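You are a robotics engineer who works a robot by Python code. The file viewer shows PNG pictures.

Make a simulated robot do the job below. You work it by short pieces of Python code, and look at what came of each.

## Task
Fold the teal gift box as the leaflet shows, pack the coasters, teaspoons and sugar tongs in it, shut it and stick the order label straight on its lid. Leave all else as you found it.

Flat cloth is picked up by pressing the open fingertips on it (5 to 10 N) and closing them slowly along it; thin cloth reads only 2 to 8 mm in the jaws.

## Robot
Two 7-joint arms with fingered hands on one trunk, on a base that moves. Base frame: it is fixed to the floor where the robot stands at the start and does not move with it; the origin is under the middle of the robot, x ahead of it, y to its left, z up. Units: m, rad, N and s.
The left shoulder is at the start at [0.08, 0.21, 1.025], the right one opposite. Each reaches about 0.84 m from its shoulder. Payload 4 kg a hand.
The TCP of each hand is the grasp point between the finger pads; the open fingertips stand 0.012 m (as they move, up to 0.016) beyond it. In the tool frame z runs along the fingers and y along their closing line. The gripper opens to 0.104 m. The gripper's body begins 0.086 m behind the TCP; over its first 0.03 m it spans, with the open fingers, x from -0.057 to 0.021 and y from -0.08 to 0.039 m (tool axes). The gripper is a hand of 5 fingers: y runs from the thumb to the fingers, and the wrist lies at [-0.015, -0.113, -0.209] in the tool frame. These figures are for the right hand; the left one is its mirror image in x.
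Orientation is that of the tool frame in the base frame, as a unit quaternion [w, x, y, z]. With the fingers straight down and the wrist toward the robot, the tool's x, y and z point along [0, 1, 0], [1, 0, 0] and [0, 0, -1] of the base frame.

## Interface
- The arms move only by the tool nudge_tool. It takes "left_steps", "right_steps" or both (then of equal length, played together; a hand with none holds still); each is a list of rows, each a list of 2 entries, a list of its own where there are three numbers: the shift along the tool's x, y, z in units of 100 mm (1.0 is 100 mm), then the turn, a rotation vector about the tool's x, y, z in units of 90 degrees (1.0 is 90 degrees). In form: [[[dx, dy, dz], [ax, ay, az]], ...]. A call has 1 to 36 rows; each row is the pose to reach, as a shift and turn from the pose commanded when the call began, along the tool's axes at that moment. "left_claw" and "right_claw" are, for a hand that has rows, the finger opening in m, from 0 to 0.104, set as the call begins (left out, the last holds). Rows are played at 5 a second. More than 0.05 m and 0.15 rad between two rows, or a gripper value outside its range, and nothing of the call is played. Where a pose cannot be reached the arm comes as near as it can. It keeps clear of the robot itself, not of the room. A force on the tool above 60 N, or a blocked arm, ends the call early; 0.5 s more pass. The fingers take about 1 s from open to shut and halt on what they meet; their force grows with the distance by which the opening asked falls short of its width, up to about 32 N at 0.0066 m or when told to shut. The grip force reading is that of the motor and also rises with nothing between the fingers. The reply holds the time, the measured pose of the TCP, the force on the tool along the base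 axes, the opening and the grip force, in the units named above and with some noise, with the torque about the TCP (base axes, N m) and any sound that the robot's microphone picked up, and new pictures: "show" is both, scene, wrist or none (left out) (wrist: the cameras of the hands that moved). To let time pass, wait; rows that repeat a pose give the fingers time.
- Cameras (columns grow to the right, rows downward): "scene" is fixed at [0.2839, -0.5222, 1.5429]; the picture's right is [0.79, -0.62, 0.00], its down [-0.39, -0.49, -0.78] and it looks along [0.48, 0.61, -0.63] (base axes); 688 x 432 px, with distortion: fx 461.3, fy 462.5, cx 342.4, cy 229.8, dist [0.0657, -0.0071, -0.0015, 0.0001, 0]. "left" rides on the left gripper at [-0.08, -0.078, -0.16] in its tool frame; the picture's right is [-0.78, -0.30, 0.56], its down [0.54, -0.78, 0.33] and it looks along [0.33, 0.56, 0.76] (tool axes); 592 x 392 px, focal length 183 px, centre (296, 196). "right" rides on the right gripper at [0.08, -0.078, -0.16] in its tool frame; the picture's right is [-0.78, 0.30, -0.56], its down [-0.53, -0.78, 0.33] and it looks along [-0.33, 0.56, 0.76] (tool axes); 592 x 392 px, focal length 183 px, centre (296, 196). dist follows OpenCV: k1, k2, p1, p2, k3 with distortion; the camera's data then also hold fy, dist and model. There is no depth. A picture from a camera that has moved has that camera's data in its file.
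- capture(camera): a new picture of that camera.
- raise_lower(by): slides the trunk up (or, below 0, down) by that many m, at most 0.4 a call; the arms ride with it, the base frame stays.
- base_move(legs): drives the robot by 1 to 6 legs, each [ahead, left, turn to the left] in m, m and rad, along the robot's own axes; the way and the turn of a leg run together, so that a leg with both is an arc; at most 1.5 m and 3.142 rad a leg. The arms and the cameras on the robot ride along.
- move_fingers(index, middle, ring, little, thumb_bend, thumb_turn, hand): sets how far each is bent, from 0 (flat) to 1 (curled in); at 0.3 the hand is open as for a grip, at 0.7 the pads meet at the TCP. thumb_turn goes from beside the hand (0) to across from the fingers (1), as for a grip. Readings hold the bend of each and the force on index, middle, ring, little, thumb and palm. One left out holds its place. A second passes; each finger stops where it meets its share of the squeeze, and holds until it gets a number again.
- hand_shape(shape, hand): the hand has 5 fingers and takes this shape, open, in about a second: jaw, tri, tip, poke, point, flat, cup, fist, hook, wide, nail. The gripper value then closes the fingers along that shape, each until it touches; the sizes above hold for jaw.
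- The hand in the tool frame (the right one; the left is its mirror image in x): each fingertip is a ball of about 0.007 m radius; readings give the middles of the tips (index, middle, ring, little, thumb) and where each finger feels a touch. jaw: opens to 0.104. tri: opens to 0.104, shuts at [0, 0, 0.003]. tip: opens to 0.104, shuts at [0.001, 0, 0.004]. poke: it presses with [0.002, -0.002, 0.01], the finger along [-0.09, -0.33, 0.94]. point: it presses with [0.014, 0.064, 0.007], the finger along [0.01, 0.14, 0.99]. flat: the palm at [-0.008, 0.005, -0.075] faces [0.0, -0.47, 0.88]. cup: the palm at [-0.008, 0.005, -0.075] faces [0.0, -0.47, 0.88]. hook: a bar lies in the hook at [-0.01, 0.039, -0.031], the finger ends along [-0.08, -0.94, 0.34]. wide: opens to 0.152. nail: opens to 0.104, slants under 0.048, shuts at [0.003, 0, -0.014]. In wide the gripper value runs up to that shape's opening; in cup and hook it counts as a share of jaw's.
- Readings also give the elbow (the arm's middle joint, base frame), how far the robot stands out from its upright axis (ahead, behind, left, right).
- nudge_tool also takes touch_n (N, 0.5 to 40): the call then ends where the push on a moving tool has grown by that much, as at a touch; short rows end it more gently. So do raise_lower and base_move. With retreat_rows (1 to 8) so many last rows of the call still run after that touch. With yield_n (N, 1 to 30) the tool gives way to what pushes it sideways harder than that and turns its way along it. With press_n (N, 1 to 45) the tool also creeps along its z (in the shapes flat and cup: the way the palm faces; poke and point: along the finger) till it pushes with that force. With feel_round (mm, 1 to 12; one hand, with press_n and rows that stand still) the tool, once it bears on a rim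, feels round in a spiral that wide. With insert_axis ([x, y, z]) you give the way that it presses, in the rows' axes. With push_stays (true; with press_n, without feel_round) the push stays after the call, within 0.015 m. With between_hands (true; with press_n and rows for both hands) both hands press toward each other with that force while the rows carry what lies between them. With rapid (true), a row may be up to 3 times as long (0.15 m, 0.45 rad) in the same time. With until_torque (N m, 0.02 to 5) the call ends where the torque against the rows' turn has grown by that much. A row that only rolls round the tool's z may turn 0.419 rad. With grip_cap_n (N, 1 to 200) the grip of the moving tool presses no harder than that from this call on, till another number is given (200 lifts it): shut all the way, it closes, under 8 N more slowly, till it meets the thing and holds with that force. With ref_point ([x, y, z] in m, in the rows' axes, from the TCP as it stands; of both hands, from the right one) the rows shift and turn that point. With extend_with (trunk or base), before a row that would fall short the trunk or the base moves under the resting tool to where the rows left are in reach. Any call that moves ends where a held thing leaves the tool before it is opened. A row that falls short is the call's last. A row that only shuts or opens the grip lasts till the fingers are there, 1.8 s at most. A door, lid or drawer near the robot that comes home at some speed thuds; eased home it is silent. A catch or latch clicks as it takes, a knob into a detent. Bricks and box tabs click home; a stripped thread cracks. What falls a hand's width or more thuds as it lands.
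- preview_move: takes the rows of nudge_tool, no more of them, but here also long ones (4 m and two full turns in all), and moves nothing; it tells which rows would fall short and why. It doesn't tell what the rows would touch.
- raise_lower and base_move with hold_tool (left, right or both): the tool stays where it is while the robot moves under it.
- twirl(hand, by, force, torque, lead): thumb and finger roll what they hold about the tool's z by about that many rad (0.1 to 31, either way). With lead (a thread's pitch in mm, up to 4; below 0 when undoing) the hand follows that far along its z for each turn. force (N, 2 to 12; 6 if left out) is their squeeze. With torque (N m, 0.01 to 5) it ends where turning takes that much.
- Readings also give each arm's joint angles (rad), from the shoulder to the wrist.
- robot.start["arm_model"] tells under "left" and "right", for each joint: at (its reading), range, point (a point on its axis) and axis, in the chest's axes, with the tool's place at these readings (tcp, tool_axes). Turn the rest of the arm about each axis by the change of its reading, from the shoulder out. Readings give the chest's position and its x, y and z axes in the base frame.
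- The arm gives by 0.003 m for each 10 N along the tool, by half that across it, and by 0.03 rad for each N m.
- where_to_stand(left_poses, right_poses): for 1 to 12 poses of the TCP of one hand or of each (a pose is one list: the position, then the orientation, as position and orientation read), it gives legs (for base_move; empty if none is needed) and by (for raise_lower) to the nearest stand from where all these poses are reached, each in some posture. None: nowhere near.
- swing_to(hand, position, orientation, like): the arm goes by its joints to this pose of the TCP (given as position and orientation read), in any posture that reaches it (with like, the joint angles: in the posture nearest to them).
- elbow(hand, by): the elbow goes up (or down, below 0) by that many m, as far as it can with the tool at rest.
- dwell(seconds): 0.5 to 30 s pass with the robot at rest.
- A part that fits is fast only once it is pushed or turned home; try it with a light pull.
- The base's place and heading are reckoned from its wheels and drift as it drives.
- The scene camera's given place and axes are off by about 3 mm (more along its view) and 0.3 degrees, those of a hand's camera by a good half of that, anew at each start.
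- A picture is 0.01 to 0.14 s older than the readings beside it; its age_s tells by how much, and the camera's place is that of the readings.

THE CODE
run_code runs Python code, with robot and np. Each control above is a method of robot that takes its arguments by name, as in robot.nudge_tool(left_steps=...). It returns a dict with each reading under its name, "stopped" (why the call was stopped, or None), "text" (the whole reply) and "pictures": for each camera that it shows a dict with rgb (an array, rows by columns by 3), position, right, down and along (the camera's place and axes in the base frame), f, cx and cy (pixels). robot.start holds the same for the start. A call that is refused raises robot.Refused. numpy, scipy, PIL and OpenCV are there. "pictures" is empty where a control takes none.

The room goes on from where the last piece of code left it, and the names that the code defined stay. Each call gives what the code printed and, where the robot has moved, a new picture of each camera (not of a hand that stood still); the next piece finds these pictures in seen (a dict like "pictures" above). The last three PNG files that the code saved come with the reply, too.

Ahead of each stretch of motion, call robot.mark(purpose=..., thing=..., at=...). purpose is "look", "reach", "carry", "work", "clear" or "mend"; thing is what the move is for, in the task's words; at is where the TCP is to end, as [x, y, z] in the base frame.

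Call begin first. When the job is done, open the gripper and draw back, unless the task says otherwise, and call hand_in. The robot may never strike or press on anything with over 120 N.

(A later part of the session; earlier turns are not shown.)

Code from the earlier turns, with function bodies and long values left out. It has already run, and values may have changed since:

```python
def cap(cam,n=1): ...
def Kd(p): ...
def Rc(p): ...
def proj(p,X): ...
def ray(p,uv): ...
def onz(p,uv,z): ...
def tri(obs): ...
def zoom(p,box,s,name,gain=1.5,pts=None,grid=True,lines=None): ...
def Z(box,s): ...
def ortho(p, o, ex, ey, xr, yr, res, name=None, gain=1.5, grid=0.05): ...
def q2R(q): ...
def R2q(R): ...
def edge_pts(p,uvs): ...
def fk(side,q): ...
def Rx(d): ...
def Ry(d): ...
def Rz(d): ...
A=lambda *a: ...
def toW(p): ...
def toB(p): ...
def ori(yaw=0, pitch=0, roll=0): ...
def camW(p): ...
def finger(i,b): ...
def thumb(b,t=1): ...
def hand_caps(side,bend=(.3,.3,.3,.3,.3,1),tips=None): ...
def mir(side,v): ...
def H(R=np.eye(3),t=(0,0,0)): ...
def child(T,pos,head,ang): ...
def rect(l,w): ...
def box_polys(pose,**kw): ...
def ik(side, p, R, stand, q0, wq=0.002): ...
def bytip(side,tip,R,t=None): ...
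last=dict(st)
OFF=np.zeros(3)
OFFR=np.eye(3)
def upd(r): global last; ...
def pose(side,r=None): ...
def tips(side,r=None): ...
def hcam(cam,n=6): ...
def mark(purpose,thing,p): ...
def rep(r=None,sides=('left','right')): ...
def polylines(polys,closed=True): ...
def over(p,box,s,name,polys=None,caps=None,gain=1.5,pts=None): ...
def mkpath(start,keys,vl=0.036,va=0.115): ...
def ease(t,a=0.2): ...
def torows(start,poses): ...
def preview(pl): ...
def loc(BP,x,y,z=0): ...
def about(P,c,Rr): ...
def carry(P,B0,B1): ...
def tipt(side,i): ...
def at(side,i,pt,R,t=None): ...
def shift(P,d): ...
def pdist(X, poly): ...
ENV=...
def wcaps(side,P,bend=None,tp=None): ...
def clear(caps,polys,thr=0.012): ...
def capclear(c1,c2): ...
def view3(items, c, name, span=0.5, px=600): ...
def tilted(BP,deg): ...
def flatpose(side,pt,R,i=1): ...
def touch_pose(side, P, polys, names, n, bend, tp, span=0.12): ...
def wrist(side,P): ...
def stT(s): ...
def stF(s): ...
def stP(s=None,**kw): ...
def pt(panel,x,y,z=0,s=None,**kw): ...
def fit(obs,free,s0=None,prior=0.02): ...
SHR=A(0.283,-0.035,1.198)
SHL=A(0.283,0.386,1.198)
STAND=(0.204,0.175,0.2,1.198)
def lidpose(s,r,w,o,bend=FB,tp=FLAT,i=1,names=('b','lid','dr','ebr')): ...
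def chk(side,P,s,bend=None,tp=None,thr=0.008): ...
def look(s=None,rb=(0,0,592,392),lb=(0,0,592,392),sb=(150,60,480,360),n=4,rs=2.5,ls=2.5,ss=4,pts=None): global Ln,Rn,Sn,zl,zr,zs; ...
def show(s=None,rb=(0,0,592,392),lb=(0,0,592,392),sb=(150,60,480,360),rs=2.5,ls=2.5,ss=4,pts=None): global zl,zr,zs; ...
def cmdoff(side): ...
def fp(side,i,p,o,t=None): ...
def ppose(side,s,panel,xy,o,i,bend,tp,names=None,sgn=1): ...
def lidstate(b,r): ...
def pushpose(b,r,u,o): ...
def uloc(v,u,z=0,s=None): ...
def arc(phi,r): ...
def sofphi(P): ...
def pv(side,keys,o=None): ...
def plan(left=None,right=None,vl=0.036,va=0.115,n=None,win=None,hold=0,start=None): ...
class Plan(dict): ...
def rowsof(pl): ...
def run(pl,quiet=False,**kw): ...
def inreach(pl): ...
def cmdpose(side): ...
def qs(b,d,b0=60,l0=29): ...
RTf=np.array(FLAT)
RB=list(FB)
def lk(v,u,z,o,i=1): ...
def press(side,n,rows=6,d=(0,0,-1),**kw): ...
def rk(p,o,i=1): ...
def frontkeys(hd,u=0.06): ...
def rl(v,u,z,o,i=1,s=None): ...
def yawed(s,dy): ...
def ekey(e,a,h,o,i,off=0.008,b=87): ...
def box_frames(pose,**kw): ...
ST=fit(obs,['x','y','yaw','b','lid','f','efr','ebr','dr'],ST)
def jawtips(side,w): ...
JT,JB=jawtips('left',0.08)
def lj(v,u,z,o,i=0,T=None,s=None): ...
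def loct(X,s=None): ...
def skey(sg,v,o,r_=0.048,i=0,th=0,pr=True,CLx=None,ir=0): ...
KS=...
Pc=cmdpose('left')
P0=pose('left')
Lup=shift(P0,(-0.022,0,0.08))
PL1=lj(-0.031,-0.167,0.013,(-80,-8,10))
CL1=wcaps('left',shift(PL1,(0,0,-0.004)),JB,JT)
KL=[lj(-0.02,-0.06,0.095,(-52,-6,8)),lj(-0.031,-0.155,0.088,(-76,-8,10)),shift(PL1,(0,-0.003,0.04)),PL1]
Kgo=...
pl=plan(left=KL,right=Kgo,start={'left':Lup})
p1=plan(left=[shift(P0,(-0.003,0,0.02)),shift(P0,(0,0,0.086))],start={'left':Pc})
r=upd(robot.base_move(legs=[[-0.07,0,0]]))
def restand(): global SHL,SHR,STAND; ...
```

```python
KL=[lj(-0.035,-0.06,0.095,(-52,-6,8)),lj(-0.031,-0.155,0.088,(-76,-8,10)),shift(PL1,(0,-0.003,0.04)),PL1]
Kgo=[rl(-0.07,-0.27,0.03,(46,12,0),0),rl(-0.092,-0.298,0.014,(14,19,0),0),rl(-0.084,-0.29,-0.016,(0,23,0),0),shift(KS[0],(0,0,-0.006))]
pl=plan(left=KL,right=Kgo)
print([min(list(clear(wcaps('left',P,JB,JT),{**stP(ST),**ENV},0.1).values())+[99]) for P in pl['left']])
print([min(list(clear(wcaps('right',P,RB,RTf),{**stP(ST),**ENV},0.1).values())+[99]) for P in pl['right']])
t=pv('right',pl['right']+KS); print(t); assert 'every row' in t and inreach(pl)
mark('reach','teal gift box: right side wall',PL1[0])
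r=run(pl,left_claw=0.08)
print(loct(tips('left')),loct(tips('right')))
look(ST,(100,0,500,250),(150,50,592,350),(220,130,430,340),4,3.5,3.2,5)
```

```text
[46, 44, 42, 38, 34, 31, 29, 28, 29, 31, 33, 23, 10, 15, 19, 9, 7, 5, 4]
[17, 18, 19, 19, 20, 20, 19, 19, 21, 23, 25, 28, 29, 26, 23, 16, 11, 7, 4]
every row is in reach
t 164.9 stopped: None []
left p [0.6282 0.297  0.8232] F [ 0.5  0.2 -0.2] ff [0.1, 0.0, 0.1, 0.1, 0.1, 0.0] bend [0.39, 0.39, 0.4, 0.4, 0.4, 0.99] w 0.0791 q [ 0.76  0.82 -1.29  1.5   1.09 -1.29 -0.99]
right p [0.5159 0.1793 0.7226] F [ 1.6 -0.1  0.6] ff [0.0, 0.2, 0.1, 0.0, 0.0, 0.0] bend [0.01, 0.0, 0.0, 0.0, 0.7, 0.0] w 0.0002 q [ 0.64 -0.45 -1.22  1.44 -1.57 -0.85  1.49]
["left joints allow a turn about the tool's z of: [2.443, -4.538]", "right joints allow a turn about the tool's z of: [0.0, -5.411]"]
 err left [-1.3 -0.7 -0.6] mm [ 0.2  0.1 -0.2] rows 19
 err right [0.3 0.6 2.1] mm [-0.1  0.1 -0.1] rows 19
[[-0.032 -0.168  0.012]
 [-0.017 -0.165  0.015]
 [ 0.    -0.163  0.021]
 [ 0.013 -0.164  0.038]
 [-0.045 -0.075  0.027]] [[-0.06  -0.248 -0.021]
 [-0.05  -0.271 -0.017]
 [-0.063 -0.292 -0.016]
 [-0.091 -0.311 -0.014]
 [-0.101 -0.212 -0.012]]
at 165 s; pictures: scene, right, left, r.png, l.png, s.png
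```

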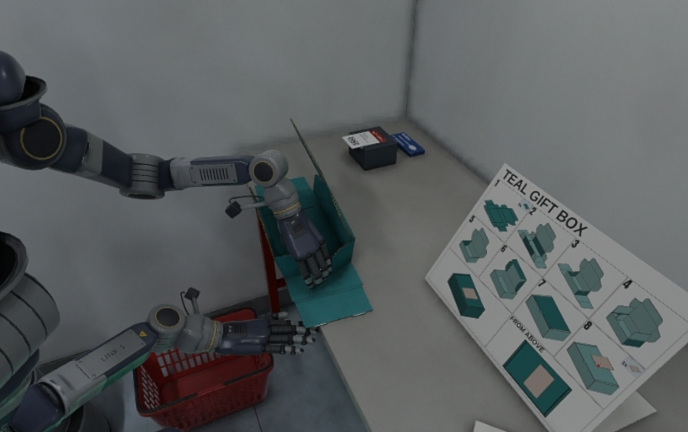

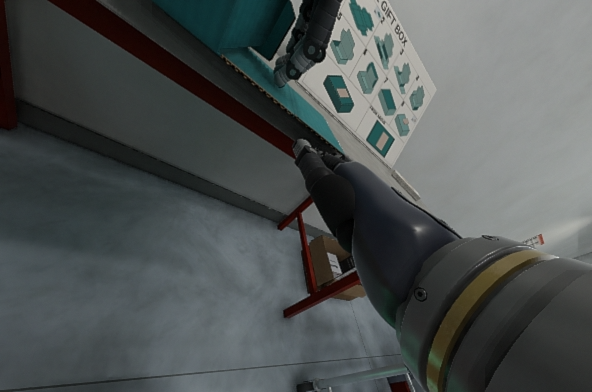

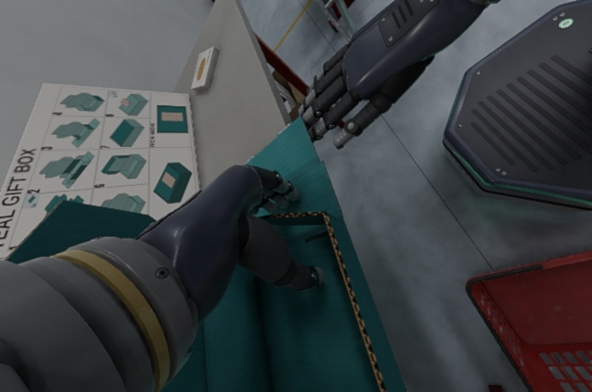

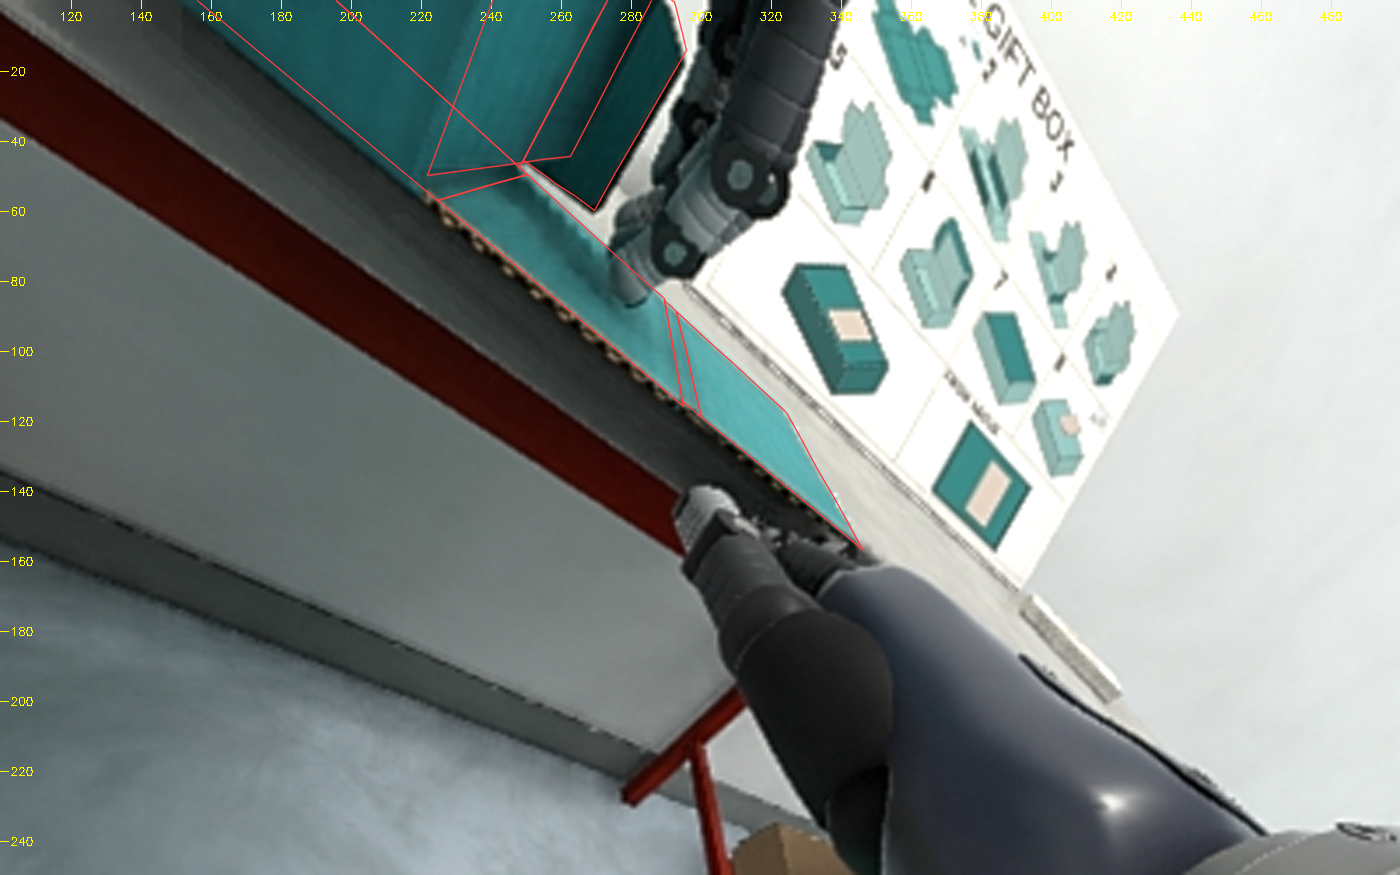

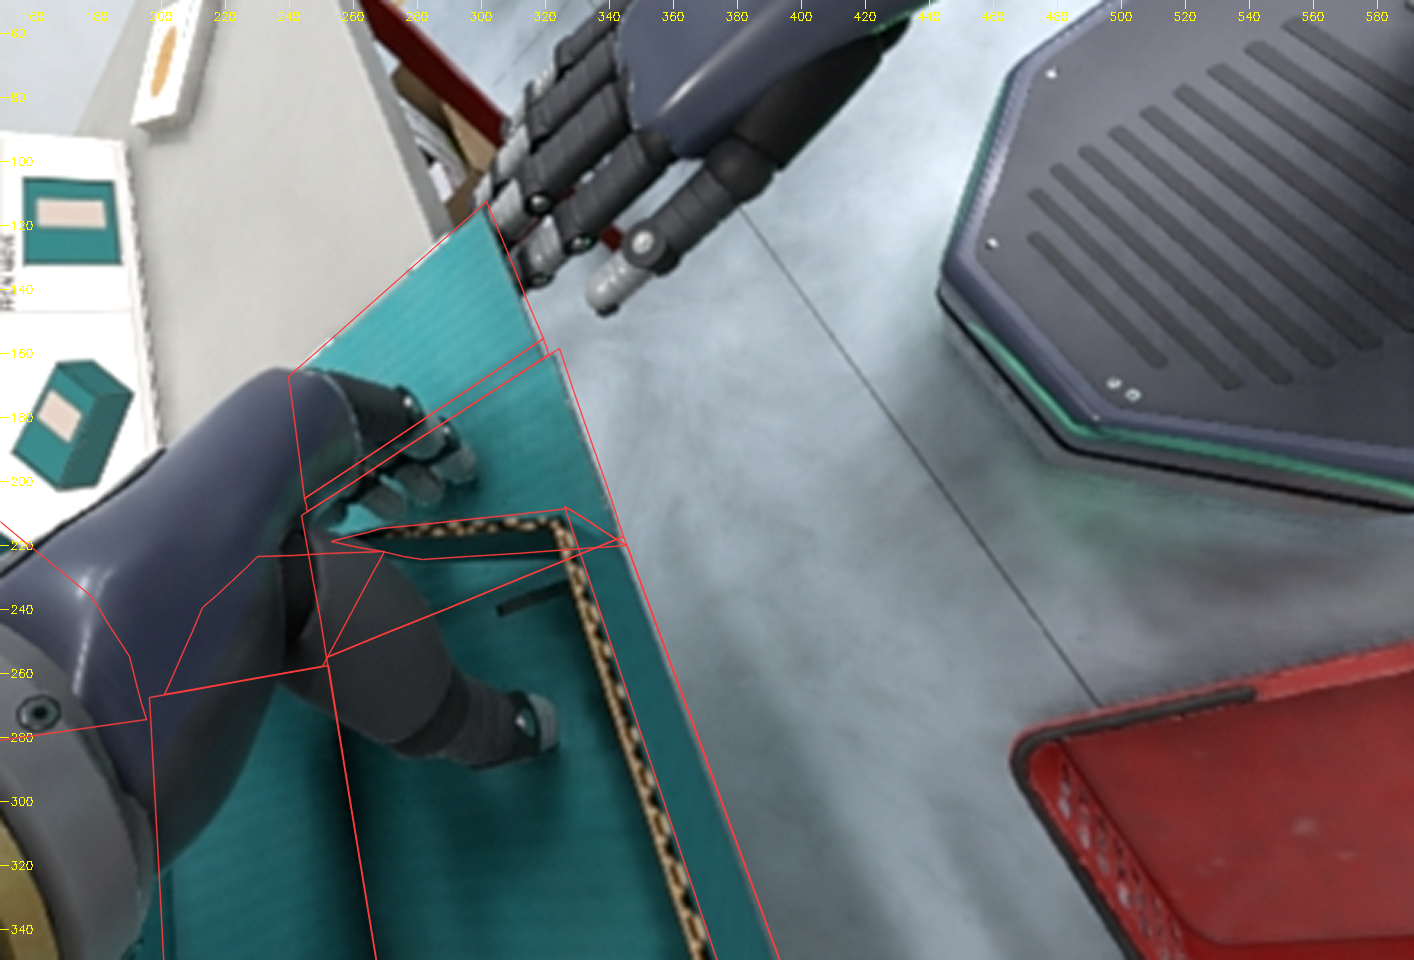

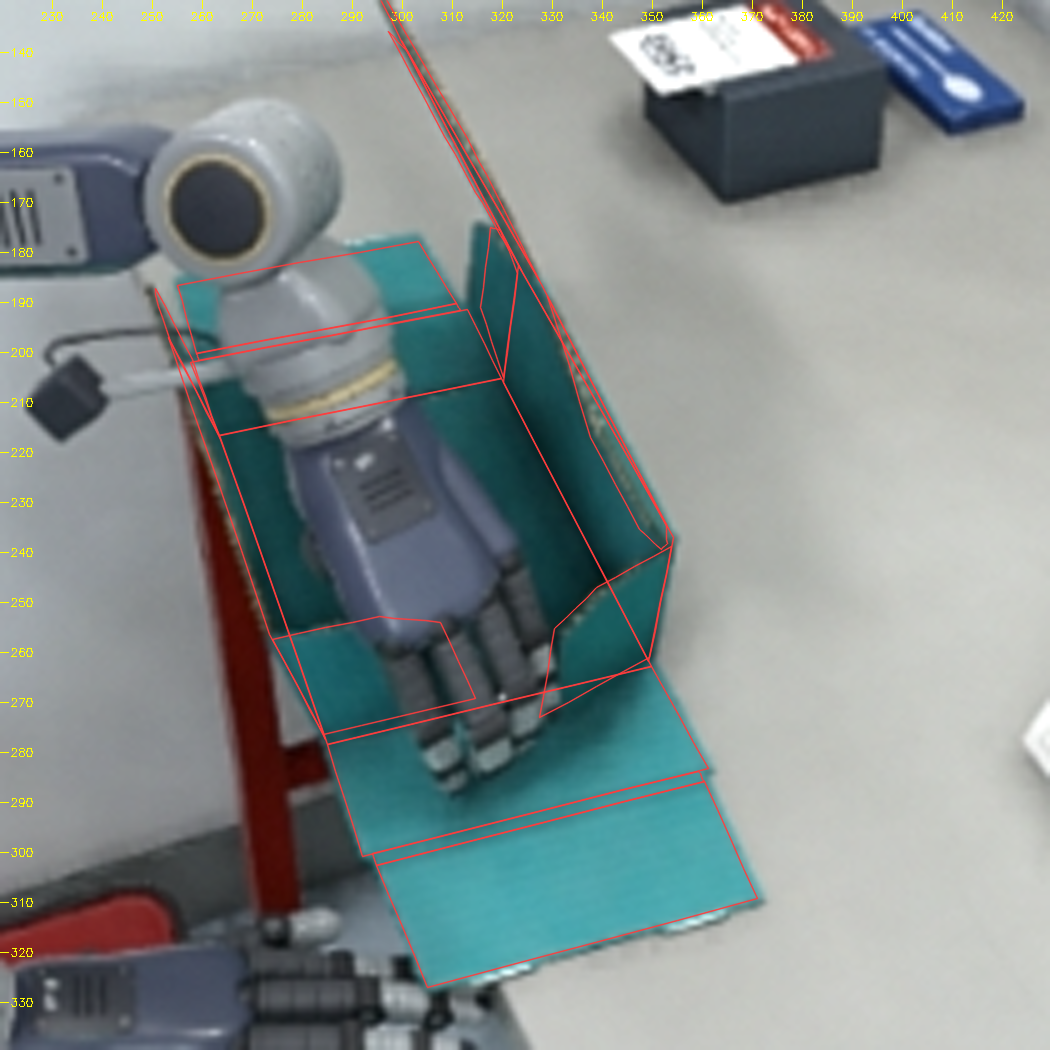

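```python
mark('work','teal gift box: hold the outer side panel down',pose('left')[0])
r=press('left',22,5); print(loct(tips('left')))
KS=[skey(0,-0.059,(-8,24,0)),skey(25,-0.056,(-6,23,0)),skey(50,-0.054,(6,20,0)),skey(84,-0.050,(28,14,0))]
pl=plan(right=KS,vl=0.014,hold=1); assert inreach(pl)
mark('work','teal gift box: crease the right inner wall',KS[-1][0])
r=run(pl); rep(r,['left'])
look({**ST,'sr':84},(100,0,500,250),(150,50,592,350),(220,130,430,340),4,3.5,3.2,5)
```

```text
t 166.1 stopped: None []
left p [0.6291 0.2956 0.8199] F [-0.7  1.8 19.7] ff [20.6, 0.0, 0.0, 0.1, 0.0, 0.1] bend [0.4, 0.39, 0.4, 0.4, 0.4, 0.99] w 0.0784 q [ 0.77  0.79 -1.28  1.48  1.11 -1.26 -1.03]
["left joints allow a turn about the tool's z of: [2.443, -2.793]"]
 err left [ 1.  -1.3 -3.3] mm [-2.1 -0.5 -0.1] rows 5
[[-0.03  -0.168  0.01 ]
 [-0.016 -0.166  0.013]
 [ 0.001 -0.164  0.02 ]
 [ 0.014 -0.165  0.037]
 [-0.044 -0.076  0.022]]
0 f1/ir [ 0.069 -0.076] [-0.059 -0.248 -0.012] [0.33 0.21 0.87] {'f1/ir': 0, 'f0/ir': 2, 'f1/tedge': 3} (np.float64(0.07), 'th/f0') {}
25 f0/ir [ 0.049 -0.075] [-0.056 -0.248  0.013] [0.33 0.2  0.9 ] {'f0/ir': 0, 'f1/table': 6, 'f1/tedge': 6, 'f1/ir': 7} (np.float64(0.065), 'th/f0') {}
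50 f0/ir [ 0.055 -0.072] [-0.054 -0.236  0.037] [0.34 0.15 0.94] {'f0/ir': 0} (np.float64(0.056), 'f0/f0') {}
84 f0/ir [ 0.048 -0.05 ] [-0.05  -0.206  0.055] [0.39 0.09 0.98] {'f0/ir': 0} (np.float64(0.026), 'f0/f0') {'f0/ir': 20}
t 168.8 stopped: None []
right p [0.5309 0.1671 0.8092] F [-0.2 -2.6 -0.5] ff [1.8, 0.0, 0.1, 0.1, 0.0, 0.1] bend [0.0, 0.0, 0.0, 0.0, 0.7, 0.0] w 0.096 q [ 0.23 -0.24 -0.7   1.94 -0.18 -0.86  0.03]
["right joints allow a turn about the tool's z of: [1.571, -4.363]"]
 err right [-0.9 -2.   1.4] mm [ 0.4 -0.1 -0.2] rows 11
t 168.8 stopped: None []
left p [0.6294 0.2965 0.8209] F [-1.2  5.6 21.4] ff [21.6, 0.0, 0.0, 0.1, 0.0, 0.0] bend [0.4, 0.39, 0.4, 0.4, 0.4, 0.99] w 0.0786 q [ 0.77  0.79 -1.28  1.48  1.12 -1.26 -1.03]
["right joints allow a turn about the tool's z of: [1.571, -4.363]"]
at 169 s; pictures: scene, right, left, r.png, l.png, s.png
```

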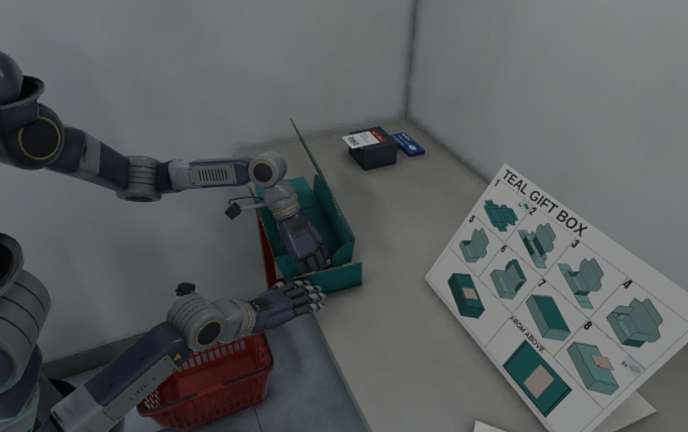

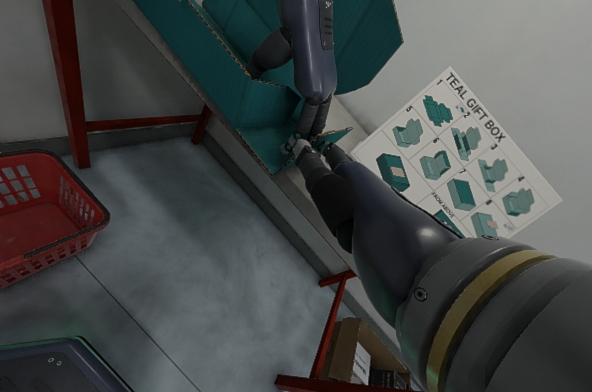

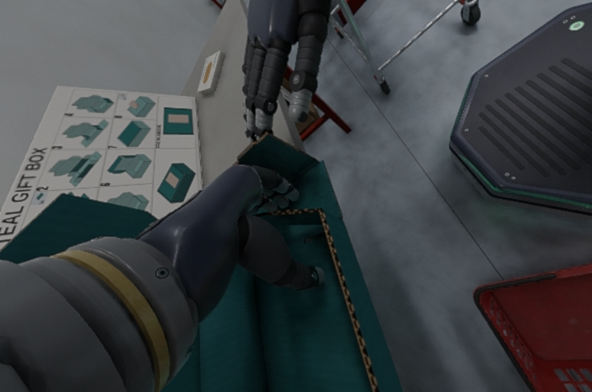

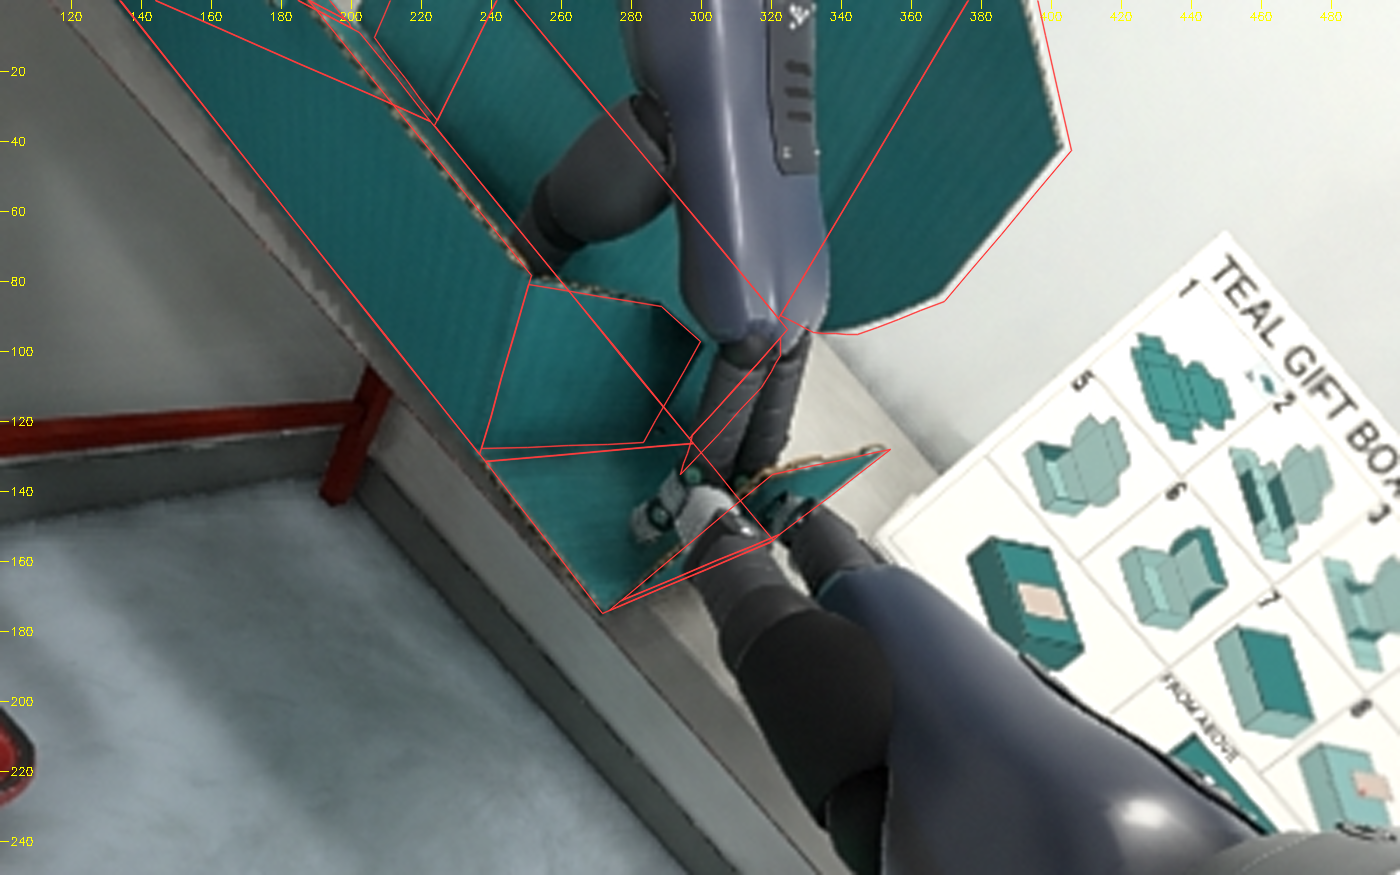

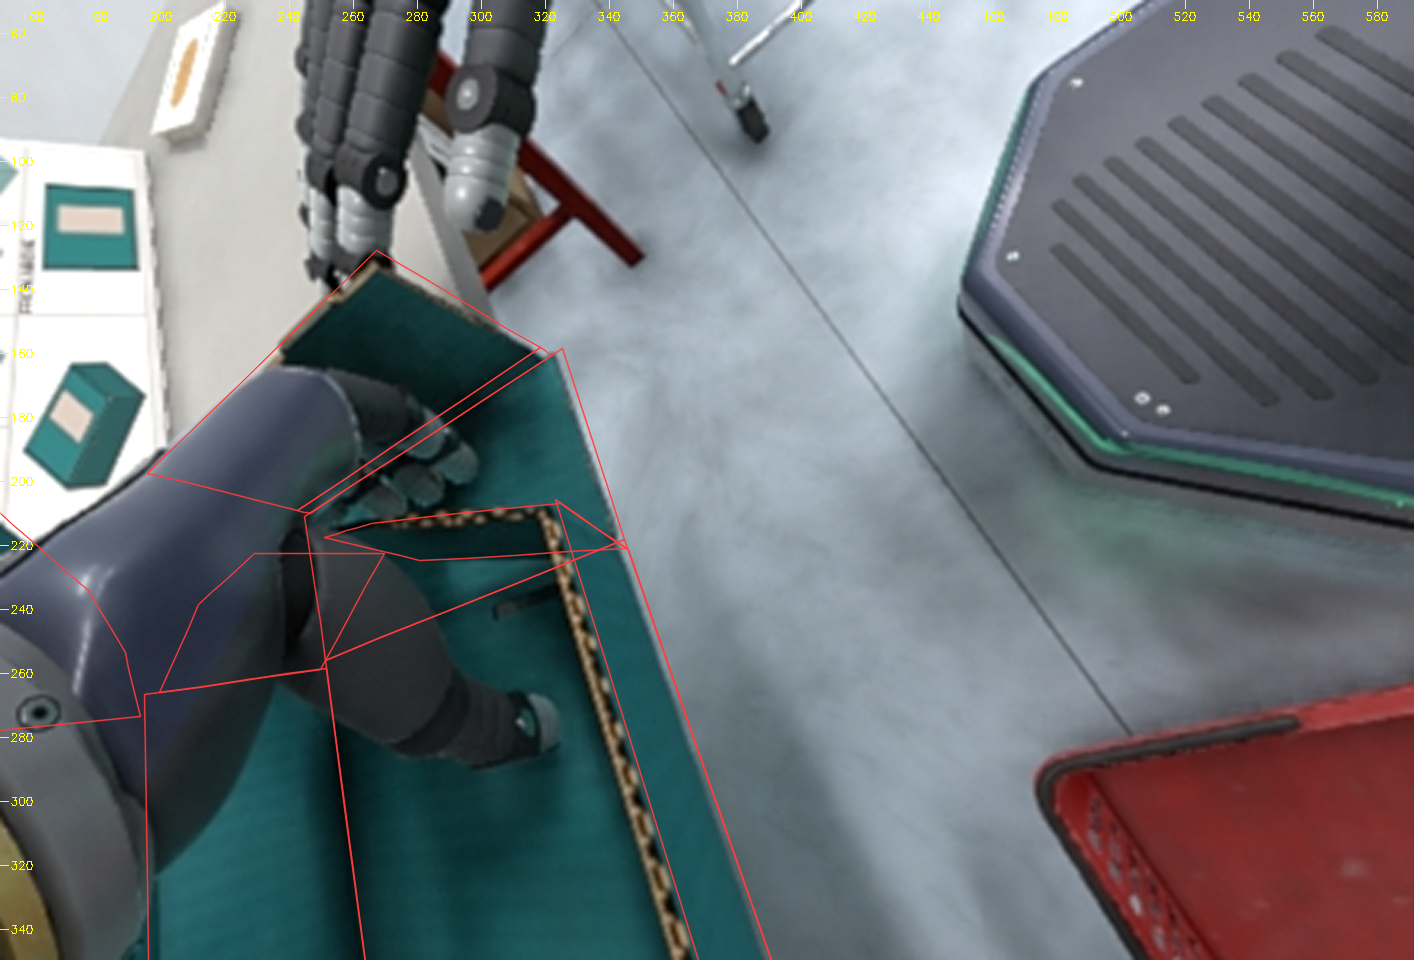

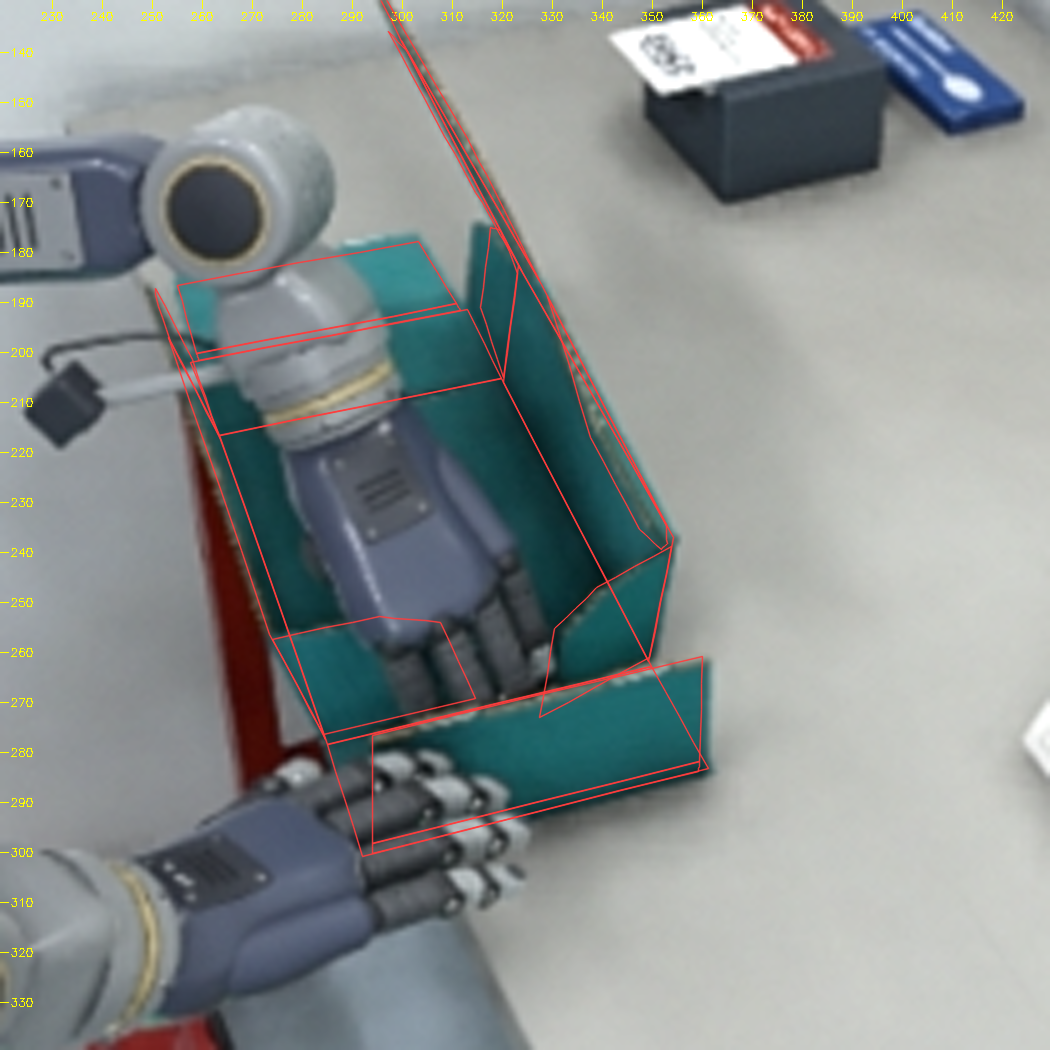

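```python
JT=np.array(last['left_fingertips']); JB=list(last['left_bend'])
R2=ori(ST['yaw'],-14,0)
PL2=at('left',4,uloc(-0.0875,0.04,0.038),R2,JT[4]); dz=0.013-loct(JT@PL2[1].T+PL2[0])[1,2]; PL2=shift(PL2,(0,0,dz))
print(loct(JT@PL2[1].T+PL2[0]))
Sx={**ST,'sr':40}
Pc=cmdpose('left'); P0=pose('left'); print(np.round(Pc[0]-P0[0],4))
e=Rz(ST['yaw'])@A(1,0,0)
KL=[shift(P0,(0,0.001,0.02)),shift(P0,(-0.003,0.006,0.078)),lj(-0.03,-0.05,0.092,(-42,-10,5)),shift(PL2,-0.028*e+A(0,-0.01,0.065)),shift(PL2,-0.016*e+A(0,0,0.02)),PL2]
KR=[skey(55,-0.053,(16,18,0)),skey(28,-0.052,(14,18,0))]
p0=plan(right=KR,vl=0.02); assert inreach(p0)
pl=plan(left=KL,start={'left':Pc}); assert inreach(pl)
print([min(list(clear(wcaps('left',P,JB,JT),{**stP(Sx),**ENV},0.1).values())+[99]) for P in pl['left']])
print(clear(wcaps('left',PL2,JB,JT),stP(Sx,f=90,b=87,lid=35),0.03))
mark('clear','teal gift box: right inner wall',KR[-1][0])
r=run(p0)
mark('reach','teal gift box: hold the floor and the front wall',PL2[0])
r=run(pl)
mark('work','teal gift box: hold the floor down',pose('left')[0])
r=press('left',27,5); print(loct(tips('left')))
ST.update(f=89,sr=40)
look(ST,(100,0,500,250),(150,0,592,300),(220,130,430,340),4,3.5,3.2,5)
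```

```text
[[ 0.004  0.034  0.013]
 [ 0.004  0.05   0.013]
 [ 0.005  0.068  0.016]
 [ 0.01   0.083  0.031]
 [-0.087  0.04   0.036]]
[-0.0006  0.0008 -0.0117]
55 f0/ir [ 0.048 -0.053] [-0.053 -0.23   0.042] [0.36 0.11 0.95] {'f0/ir': 0} (np.float64(0.05), 'f0/f0') {}
28 f0/ir [ 0.058 -0.074] [-0.052 -0.247  0.016] [0.35 0.11 0.93] {'f0/ir': 0, 'f1/table': 7, 'f1/tedge': 8, 'f1/ir': 8, 'f2/table': 9, 'f2/tedge': 9} (np.float64(0.068), 'f0/f0') {}
[-6, 6, 8, 16, 23, 16, 11, 24, 32, 31, 31, 32, 32, 32, 32, 31, 29, 24, 0, -7, -7, -7]
{'th/f': -8, 'f1/floor': 5, 'f0/floor': 5, 'f2/floor': 8, 'wrist/tuck': 17, 'f3/floor': 22, 'th/floor': 29}
t 171.1 stopped: None []
right p [0.5244 0.1474 0.7617] F [-0.4 -0.  -0.8] ff [0.0, 0.0, 0.0, 0.0, 0.0, 0.0] bend [0.01, 0.0, 0.0, 0.0, 0.7, 0.0] w 0.0 q [ 0.33 -0.43 -0.74  1.81 -0.62 -0.57  0.41]
["right joints allow a turn about the tool's z of: [0.175, -5.236]"]
 err right [ 3.2 -0.7 -1.6] mm [-0.3  0.1  0.4] rows 5
t 176.0 stopped: None []
left p [0.6357 0.4584 0.8259] F [-1.  -0.6  1.5] ff [0.0, 0.5, 0.1, 0.0, 1.0, 0.0] bend [0.4, 0.39, 0.4, 0.4, 0.4, 0.99] w 0.0792 q [ 1.    0.75 -1.17  1.53  0.64 -1.43  0.17]
["left joints allow a turn about the tool's z of: [1.92, -1.396]"]
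 err left [-1.2 -0.3 -1.8] mm [-0.2  0.9  0.4] rows 22
t 177.5 stopped: None []
left p [0.6387 0.4584 0.8225] F [-3.8  0.8 26.4] ff [16.8, 8.5, 0.0, 0.0, 0.0, 0.0] bend [0.41, 0.41, 0.4, 0.4, 0.41, 0.98] w 0.0753 q [ 1.02  0.72 -1.18  1.54  0.62 -1.37  0.15]
["left joints allow a turn about the tool's z of: [1.92, -2.618]"]
 err left [ 3.   0.  -3.4] mm [-0.6 -2.7  0.2] rows 5
[[ 0.004  0.034  0.009]
 [ 0.004  0.051  0.01 ]
 [ 0.007  0.069  0.012]
 [ 0.011  0.084  0.026]
 [-0.085  0.04   0.03 ]]
at 178 s; pictures: scene, right, left, r.png, l.png, s.png
```

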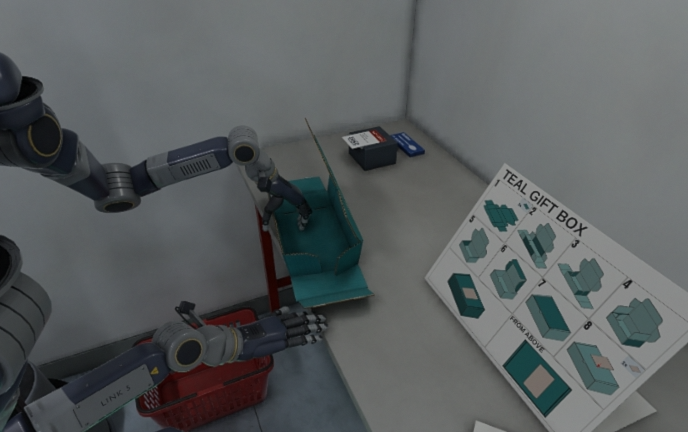

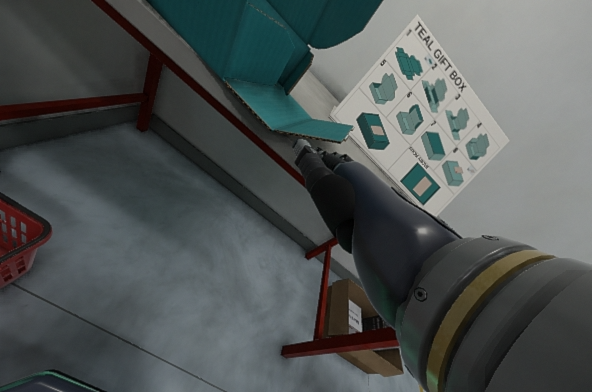

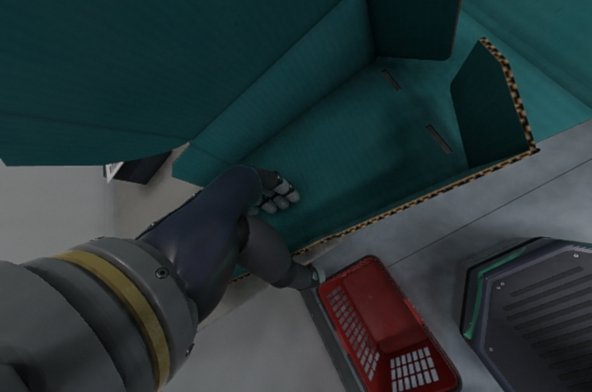

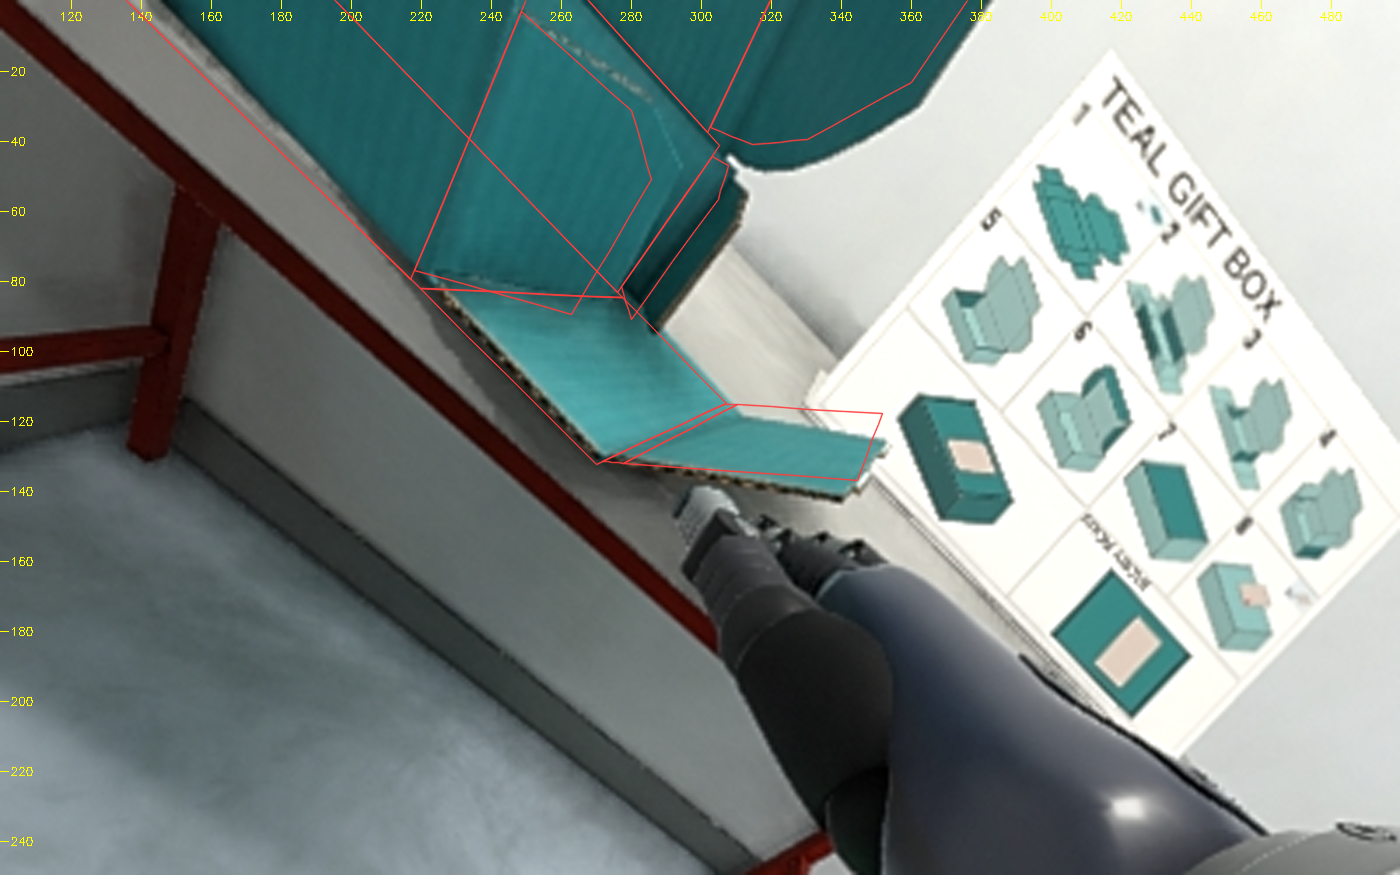

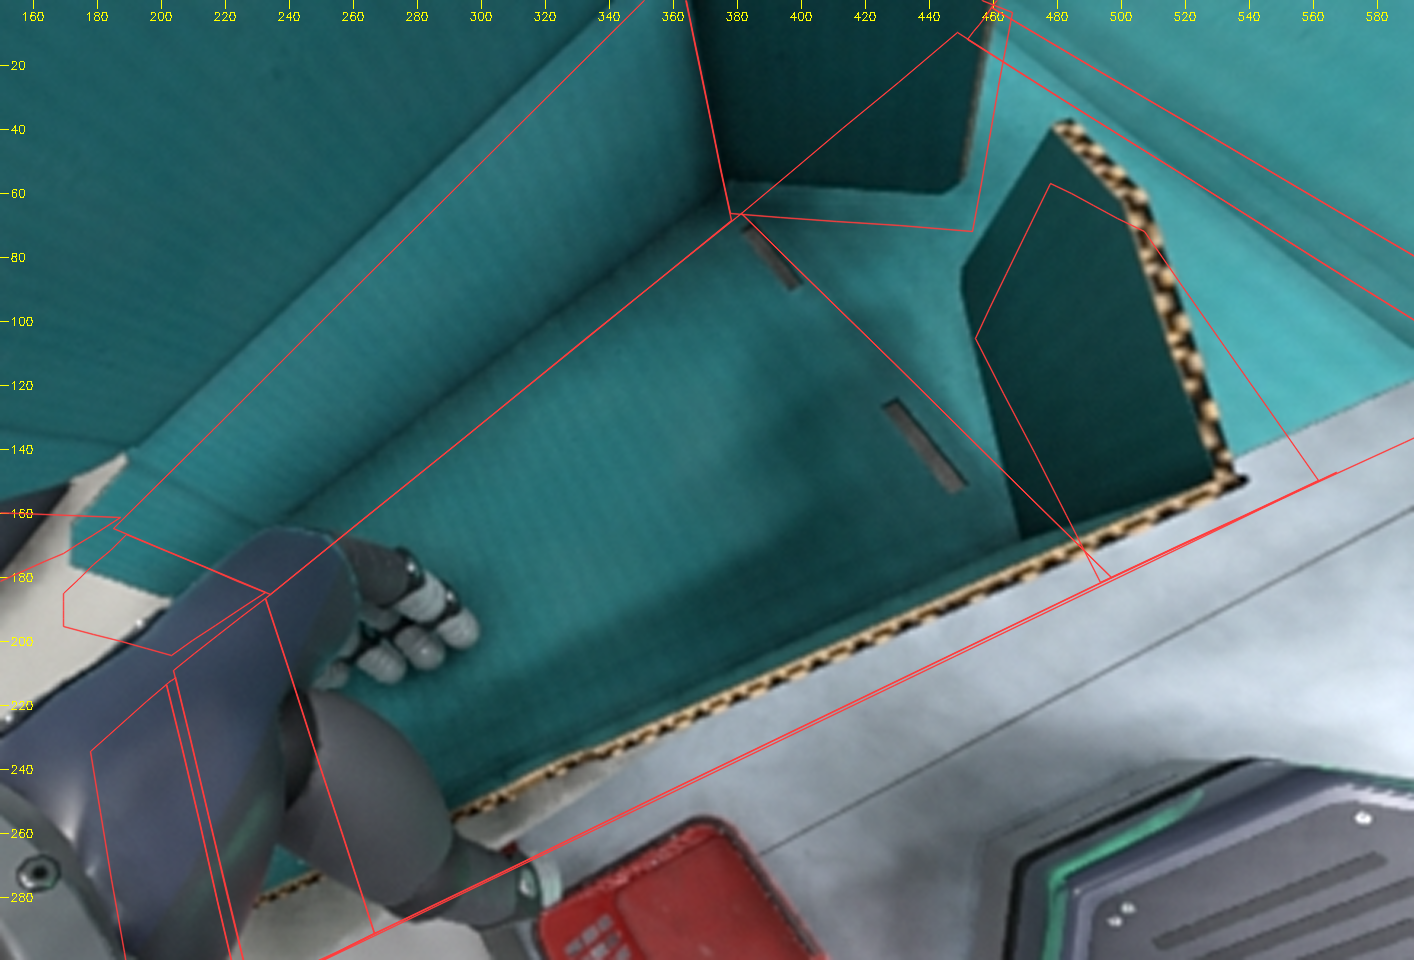

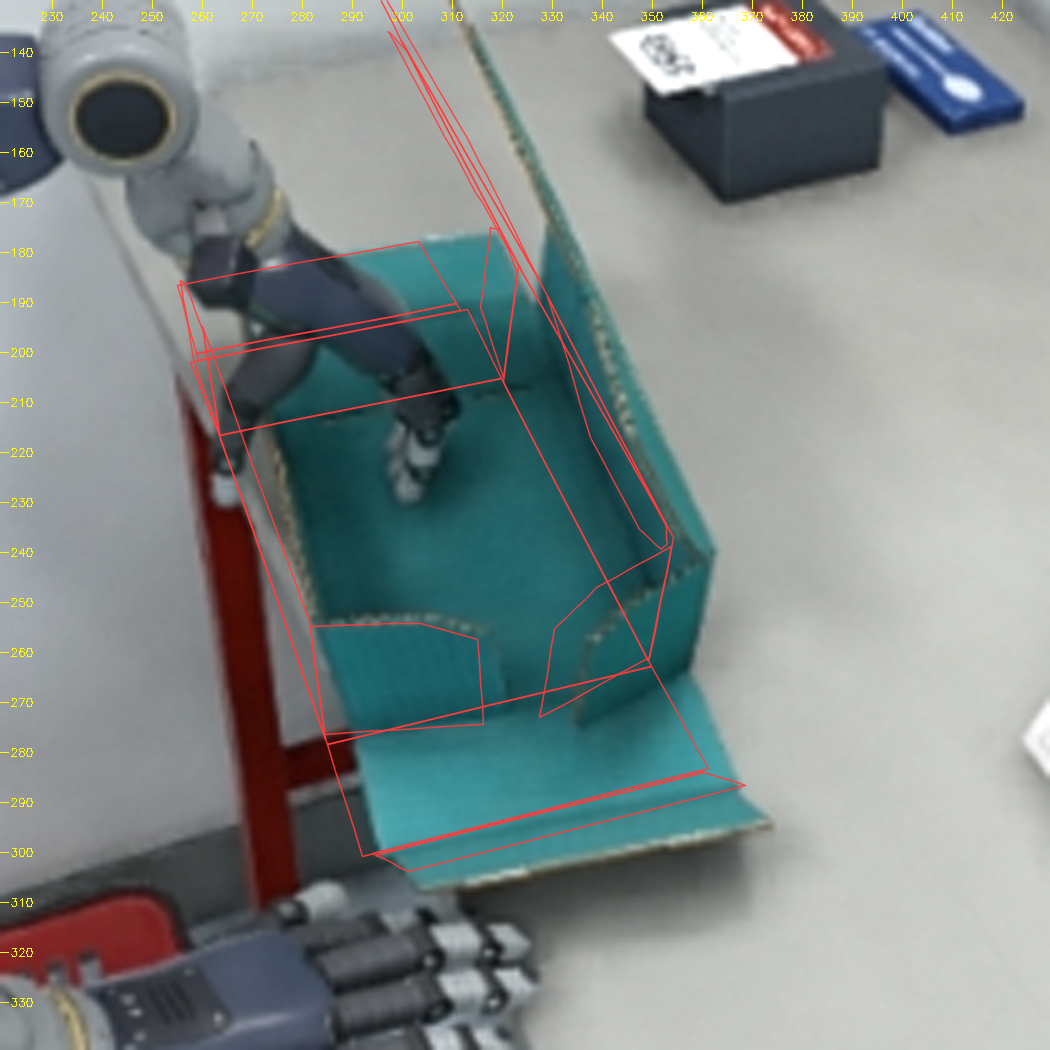

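```python
obs=[(Rn,'ir',(0.071,-0.072),(341,141.5)),(Rn,'ir',(0.071,0.072),(351,125)),(Rn,'orr',(0.071,-0.0795),(272,132)),(Rn,'floor',(-0.078,-0.122),(224,82)),(Rn,'efr',(0.072,-0.055),(295,47)),(Rn,'b',(0.074,-0.1185),(308,45)),(Rn,'ebr',(0.072,0.003),(287,94)),(Rn,'f',(0.072,0.1185),(252,6)),(Rn,'dr',(0.065,0.068),(362,30)),
(Sn,'tuck',(0.066,0.092),(305.5,118)),(Sn,'il',(0.071,-0.072),(318,176)),(Sn,'ir',(0.071,-0.072),(303,308)),(Sn,'ir',(0.071,0.072),(374,294.5)),(Sn,'f',(0.072,0.1185),(281.5,254.5)),(Sn,'ebr',(0.072,0.003),(335,274.5)),(Sn,'floor',(0.078,-0.122),(357.5,264)),(Sn,'floor',(-0.078,-0.122),(291,277)),(Sn,'b',(0.074,-0.1185),(362,240)),(Sn,'efr',(0.072,-0.055),(317,256))]
ST=fit(obs,['x','y','yaw','b','lid','f','efr','ebr','sr'],{**ST,'x':0.70,'yaw':-7,'f':80})
print(pt('orr',0.06,-0.079),loct(tips('left')))
show(ST,(100,0,500,250),(150,0,592,300),(220,130,430,340),3.5,3.2,5,None)
```

```text
{'x': 0.6953, 'y': 0.4096, 'yaw': -8.4, 'b': 80.5, 'lid': 30.1, 'f': 81.3, 'efr': 72.5, 'ebr': 61.1, 'sr': 33.8}
res [2.  3.  2.5 2.9 0.9 4.5 0.5 6.1 2.  1.9 1.8 2.  2.1 2.3 0.9 1.  0.5 1.8 0.3]
[0.5907 0.241  0.8012] [[-0.02   0.037  0.009]
 [-0.021  0.054  0.01 ]
 [-0.019  0.071  0.012]
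 [-0.016  0.087  0.026]
 [-0.109  0.037  0.03 ]]
at 178 s; pictures: r.png, l.png, s.png
```

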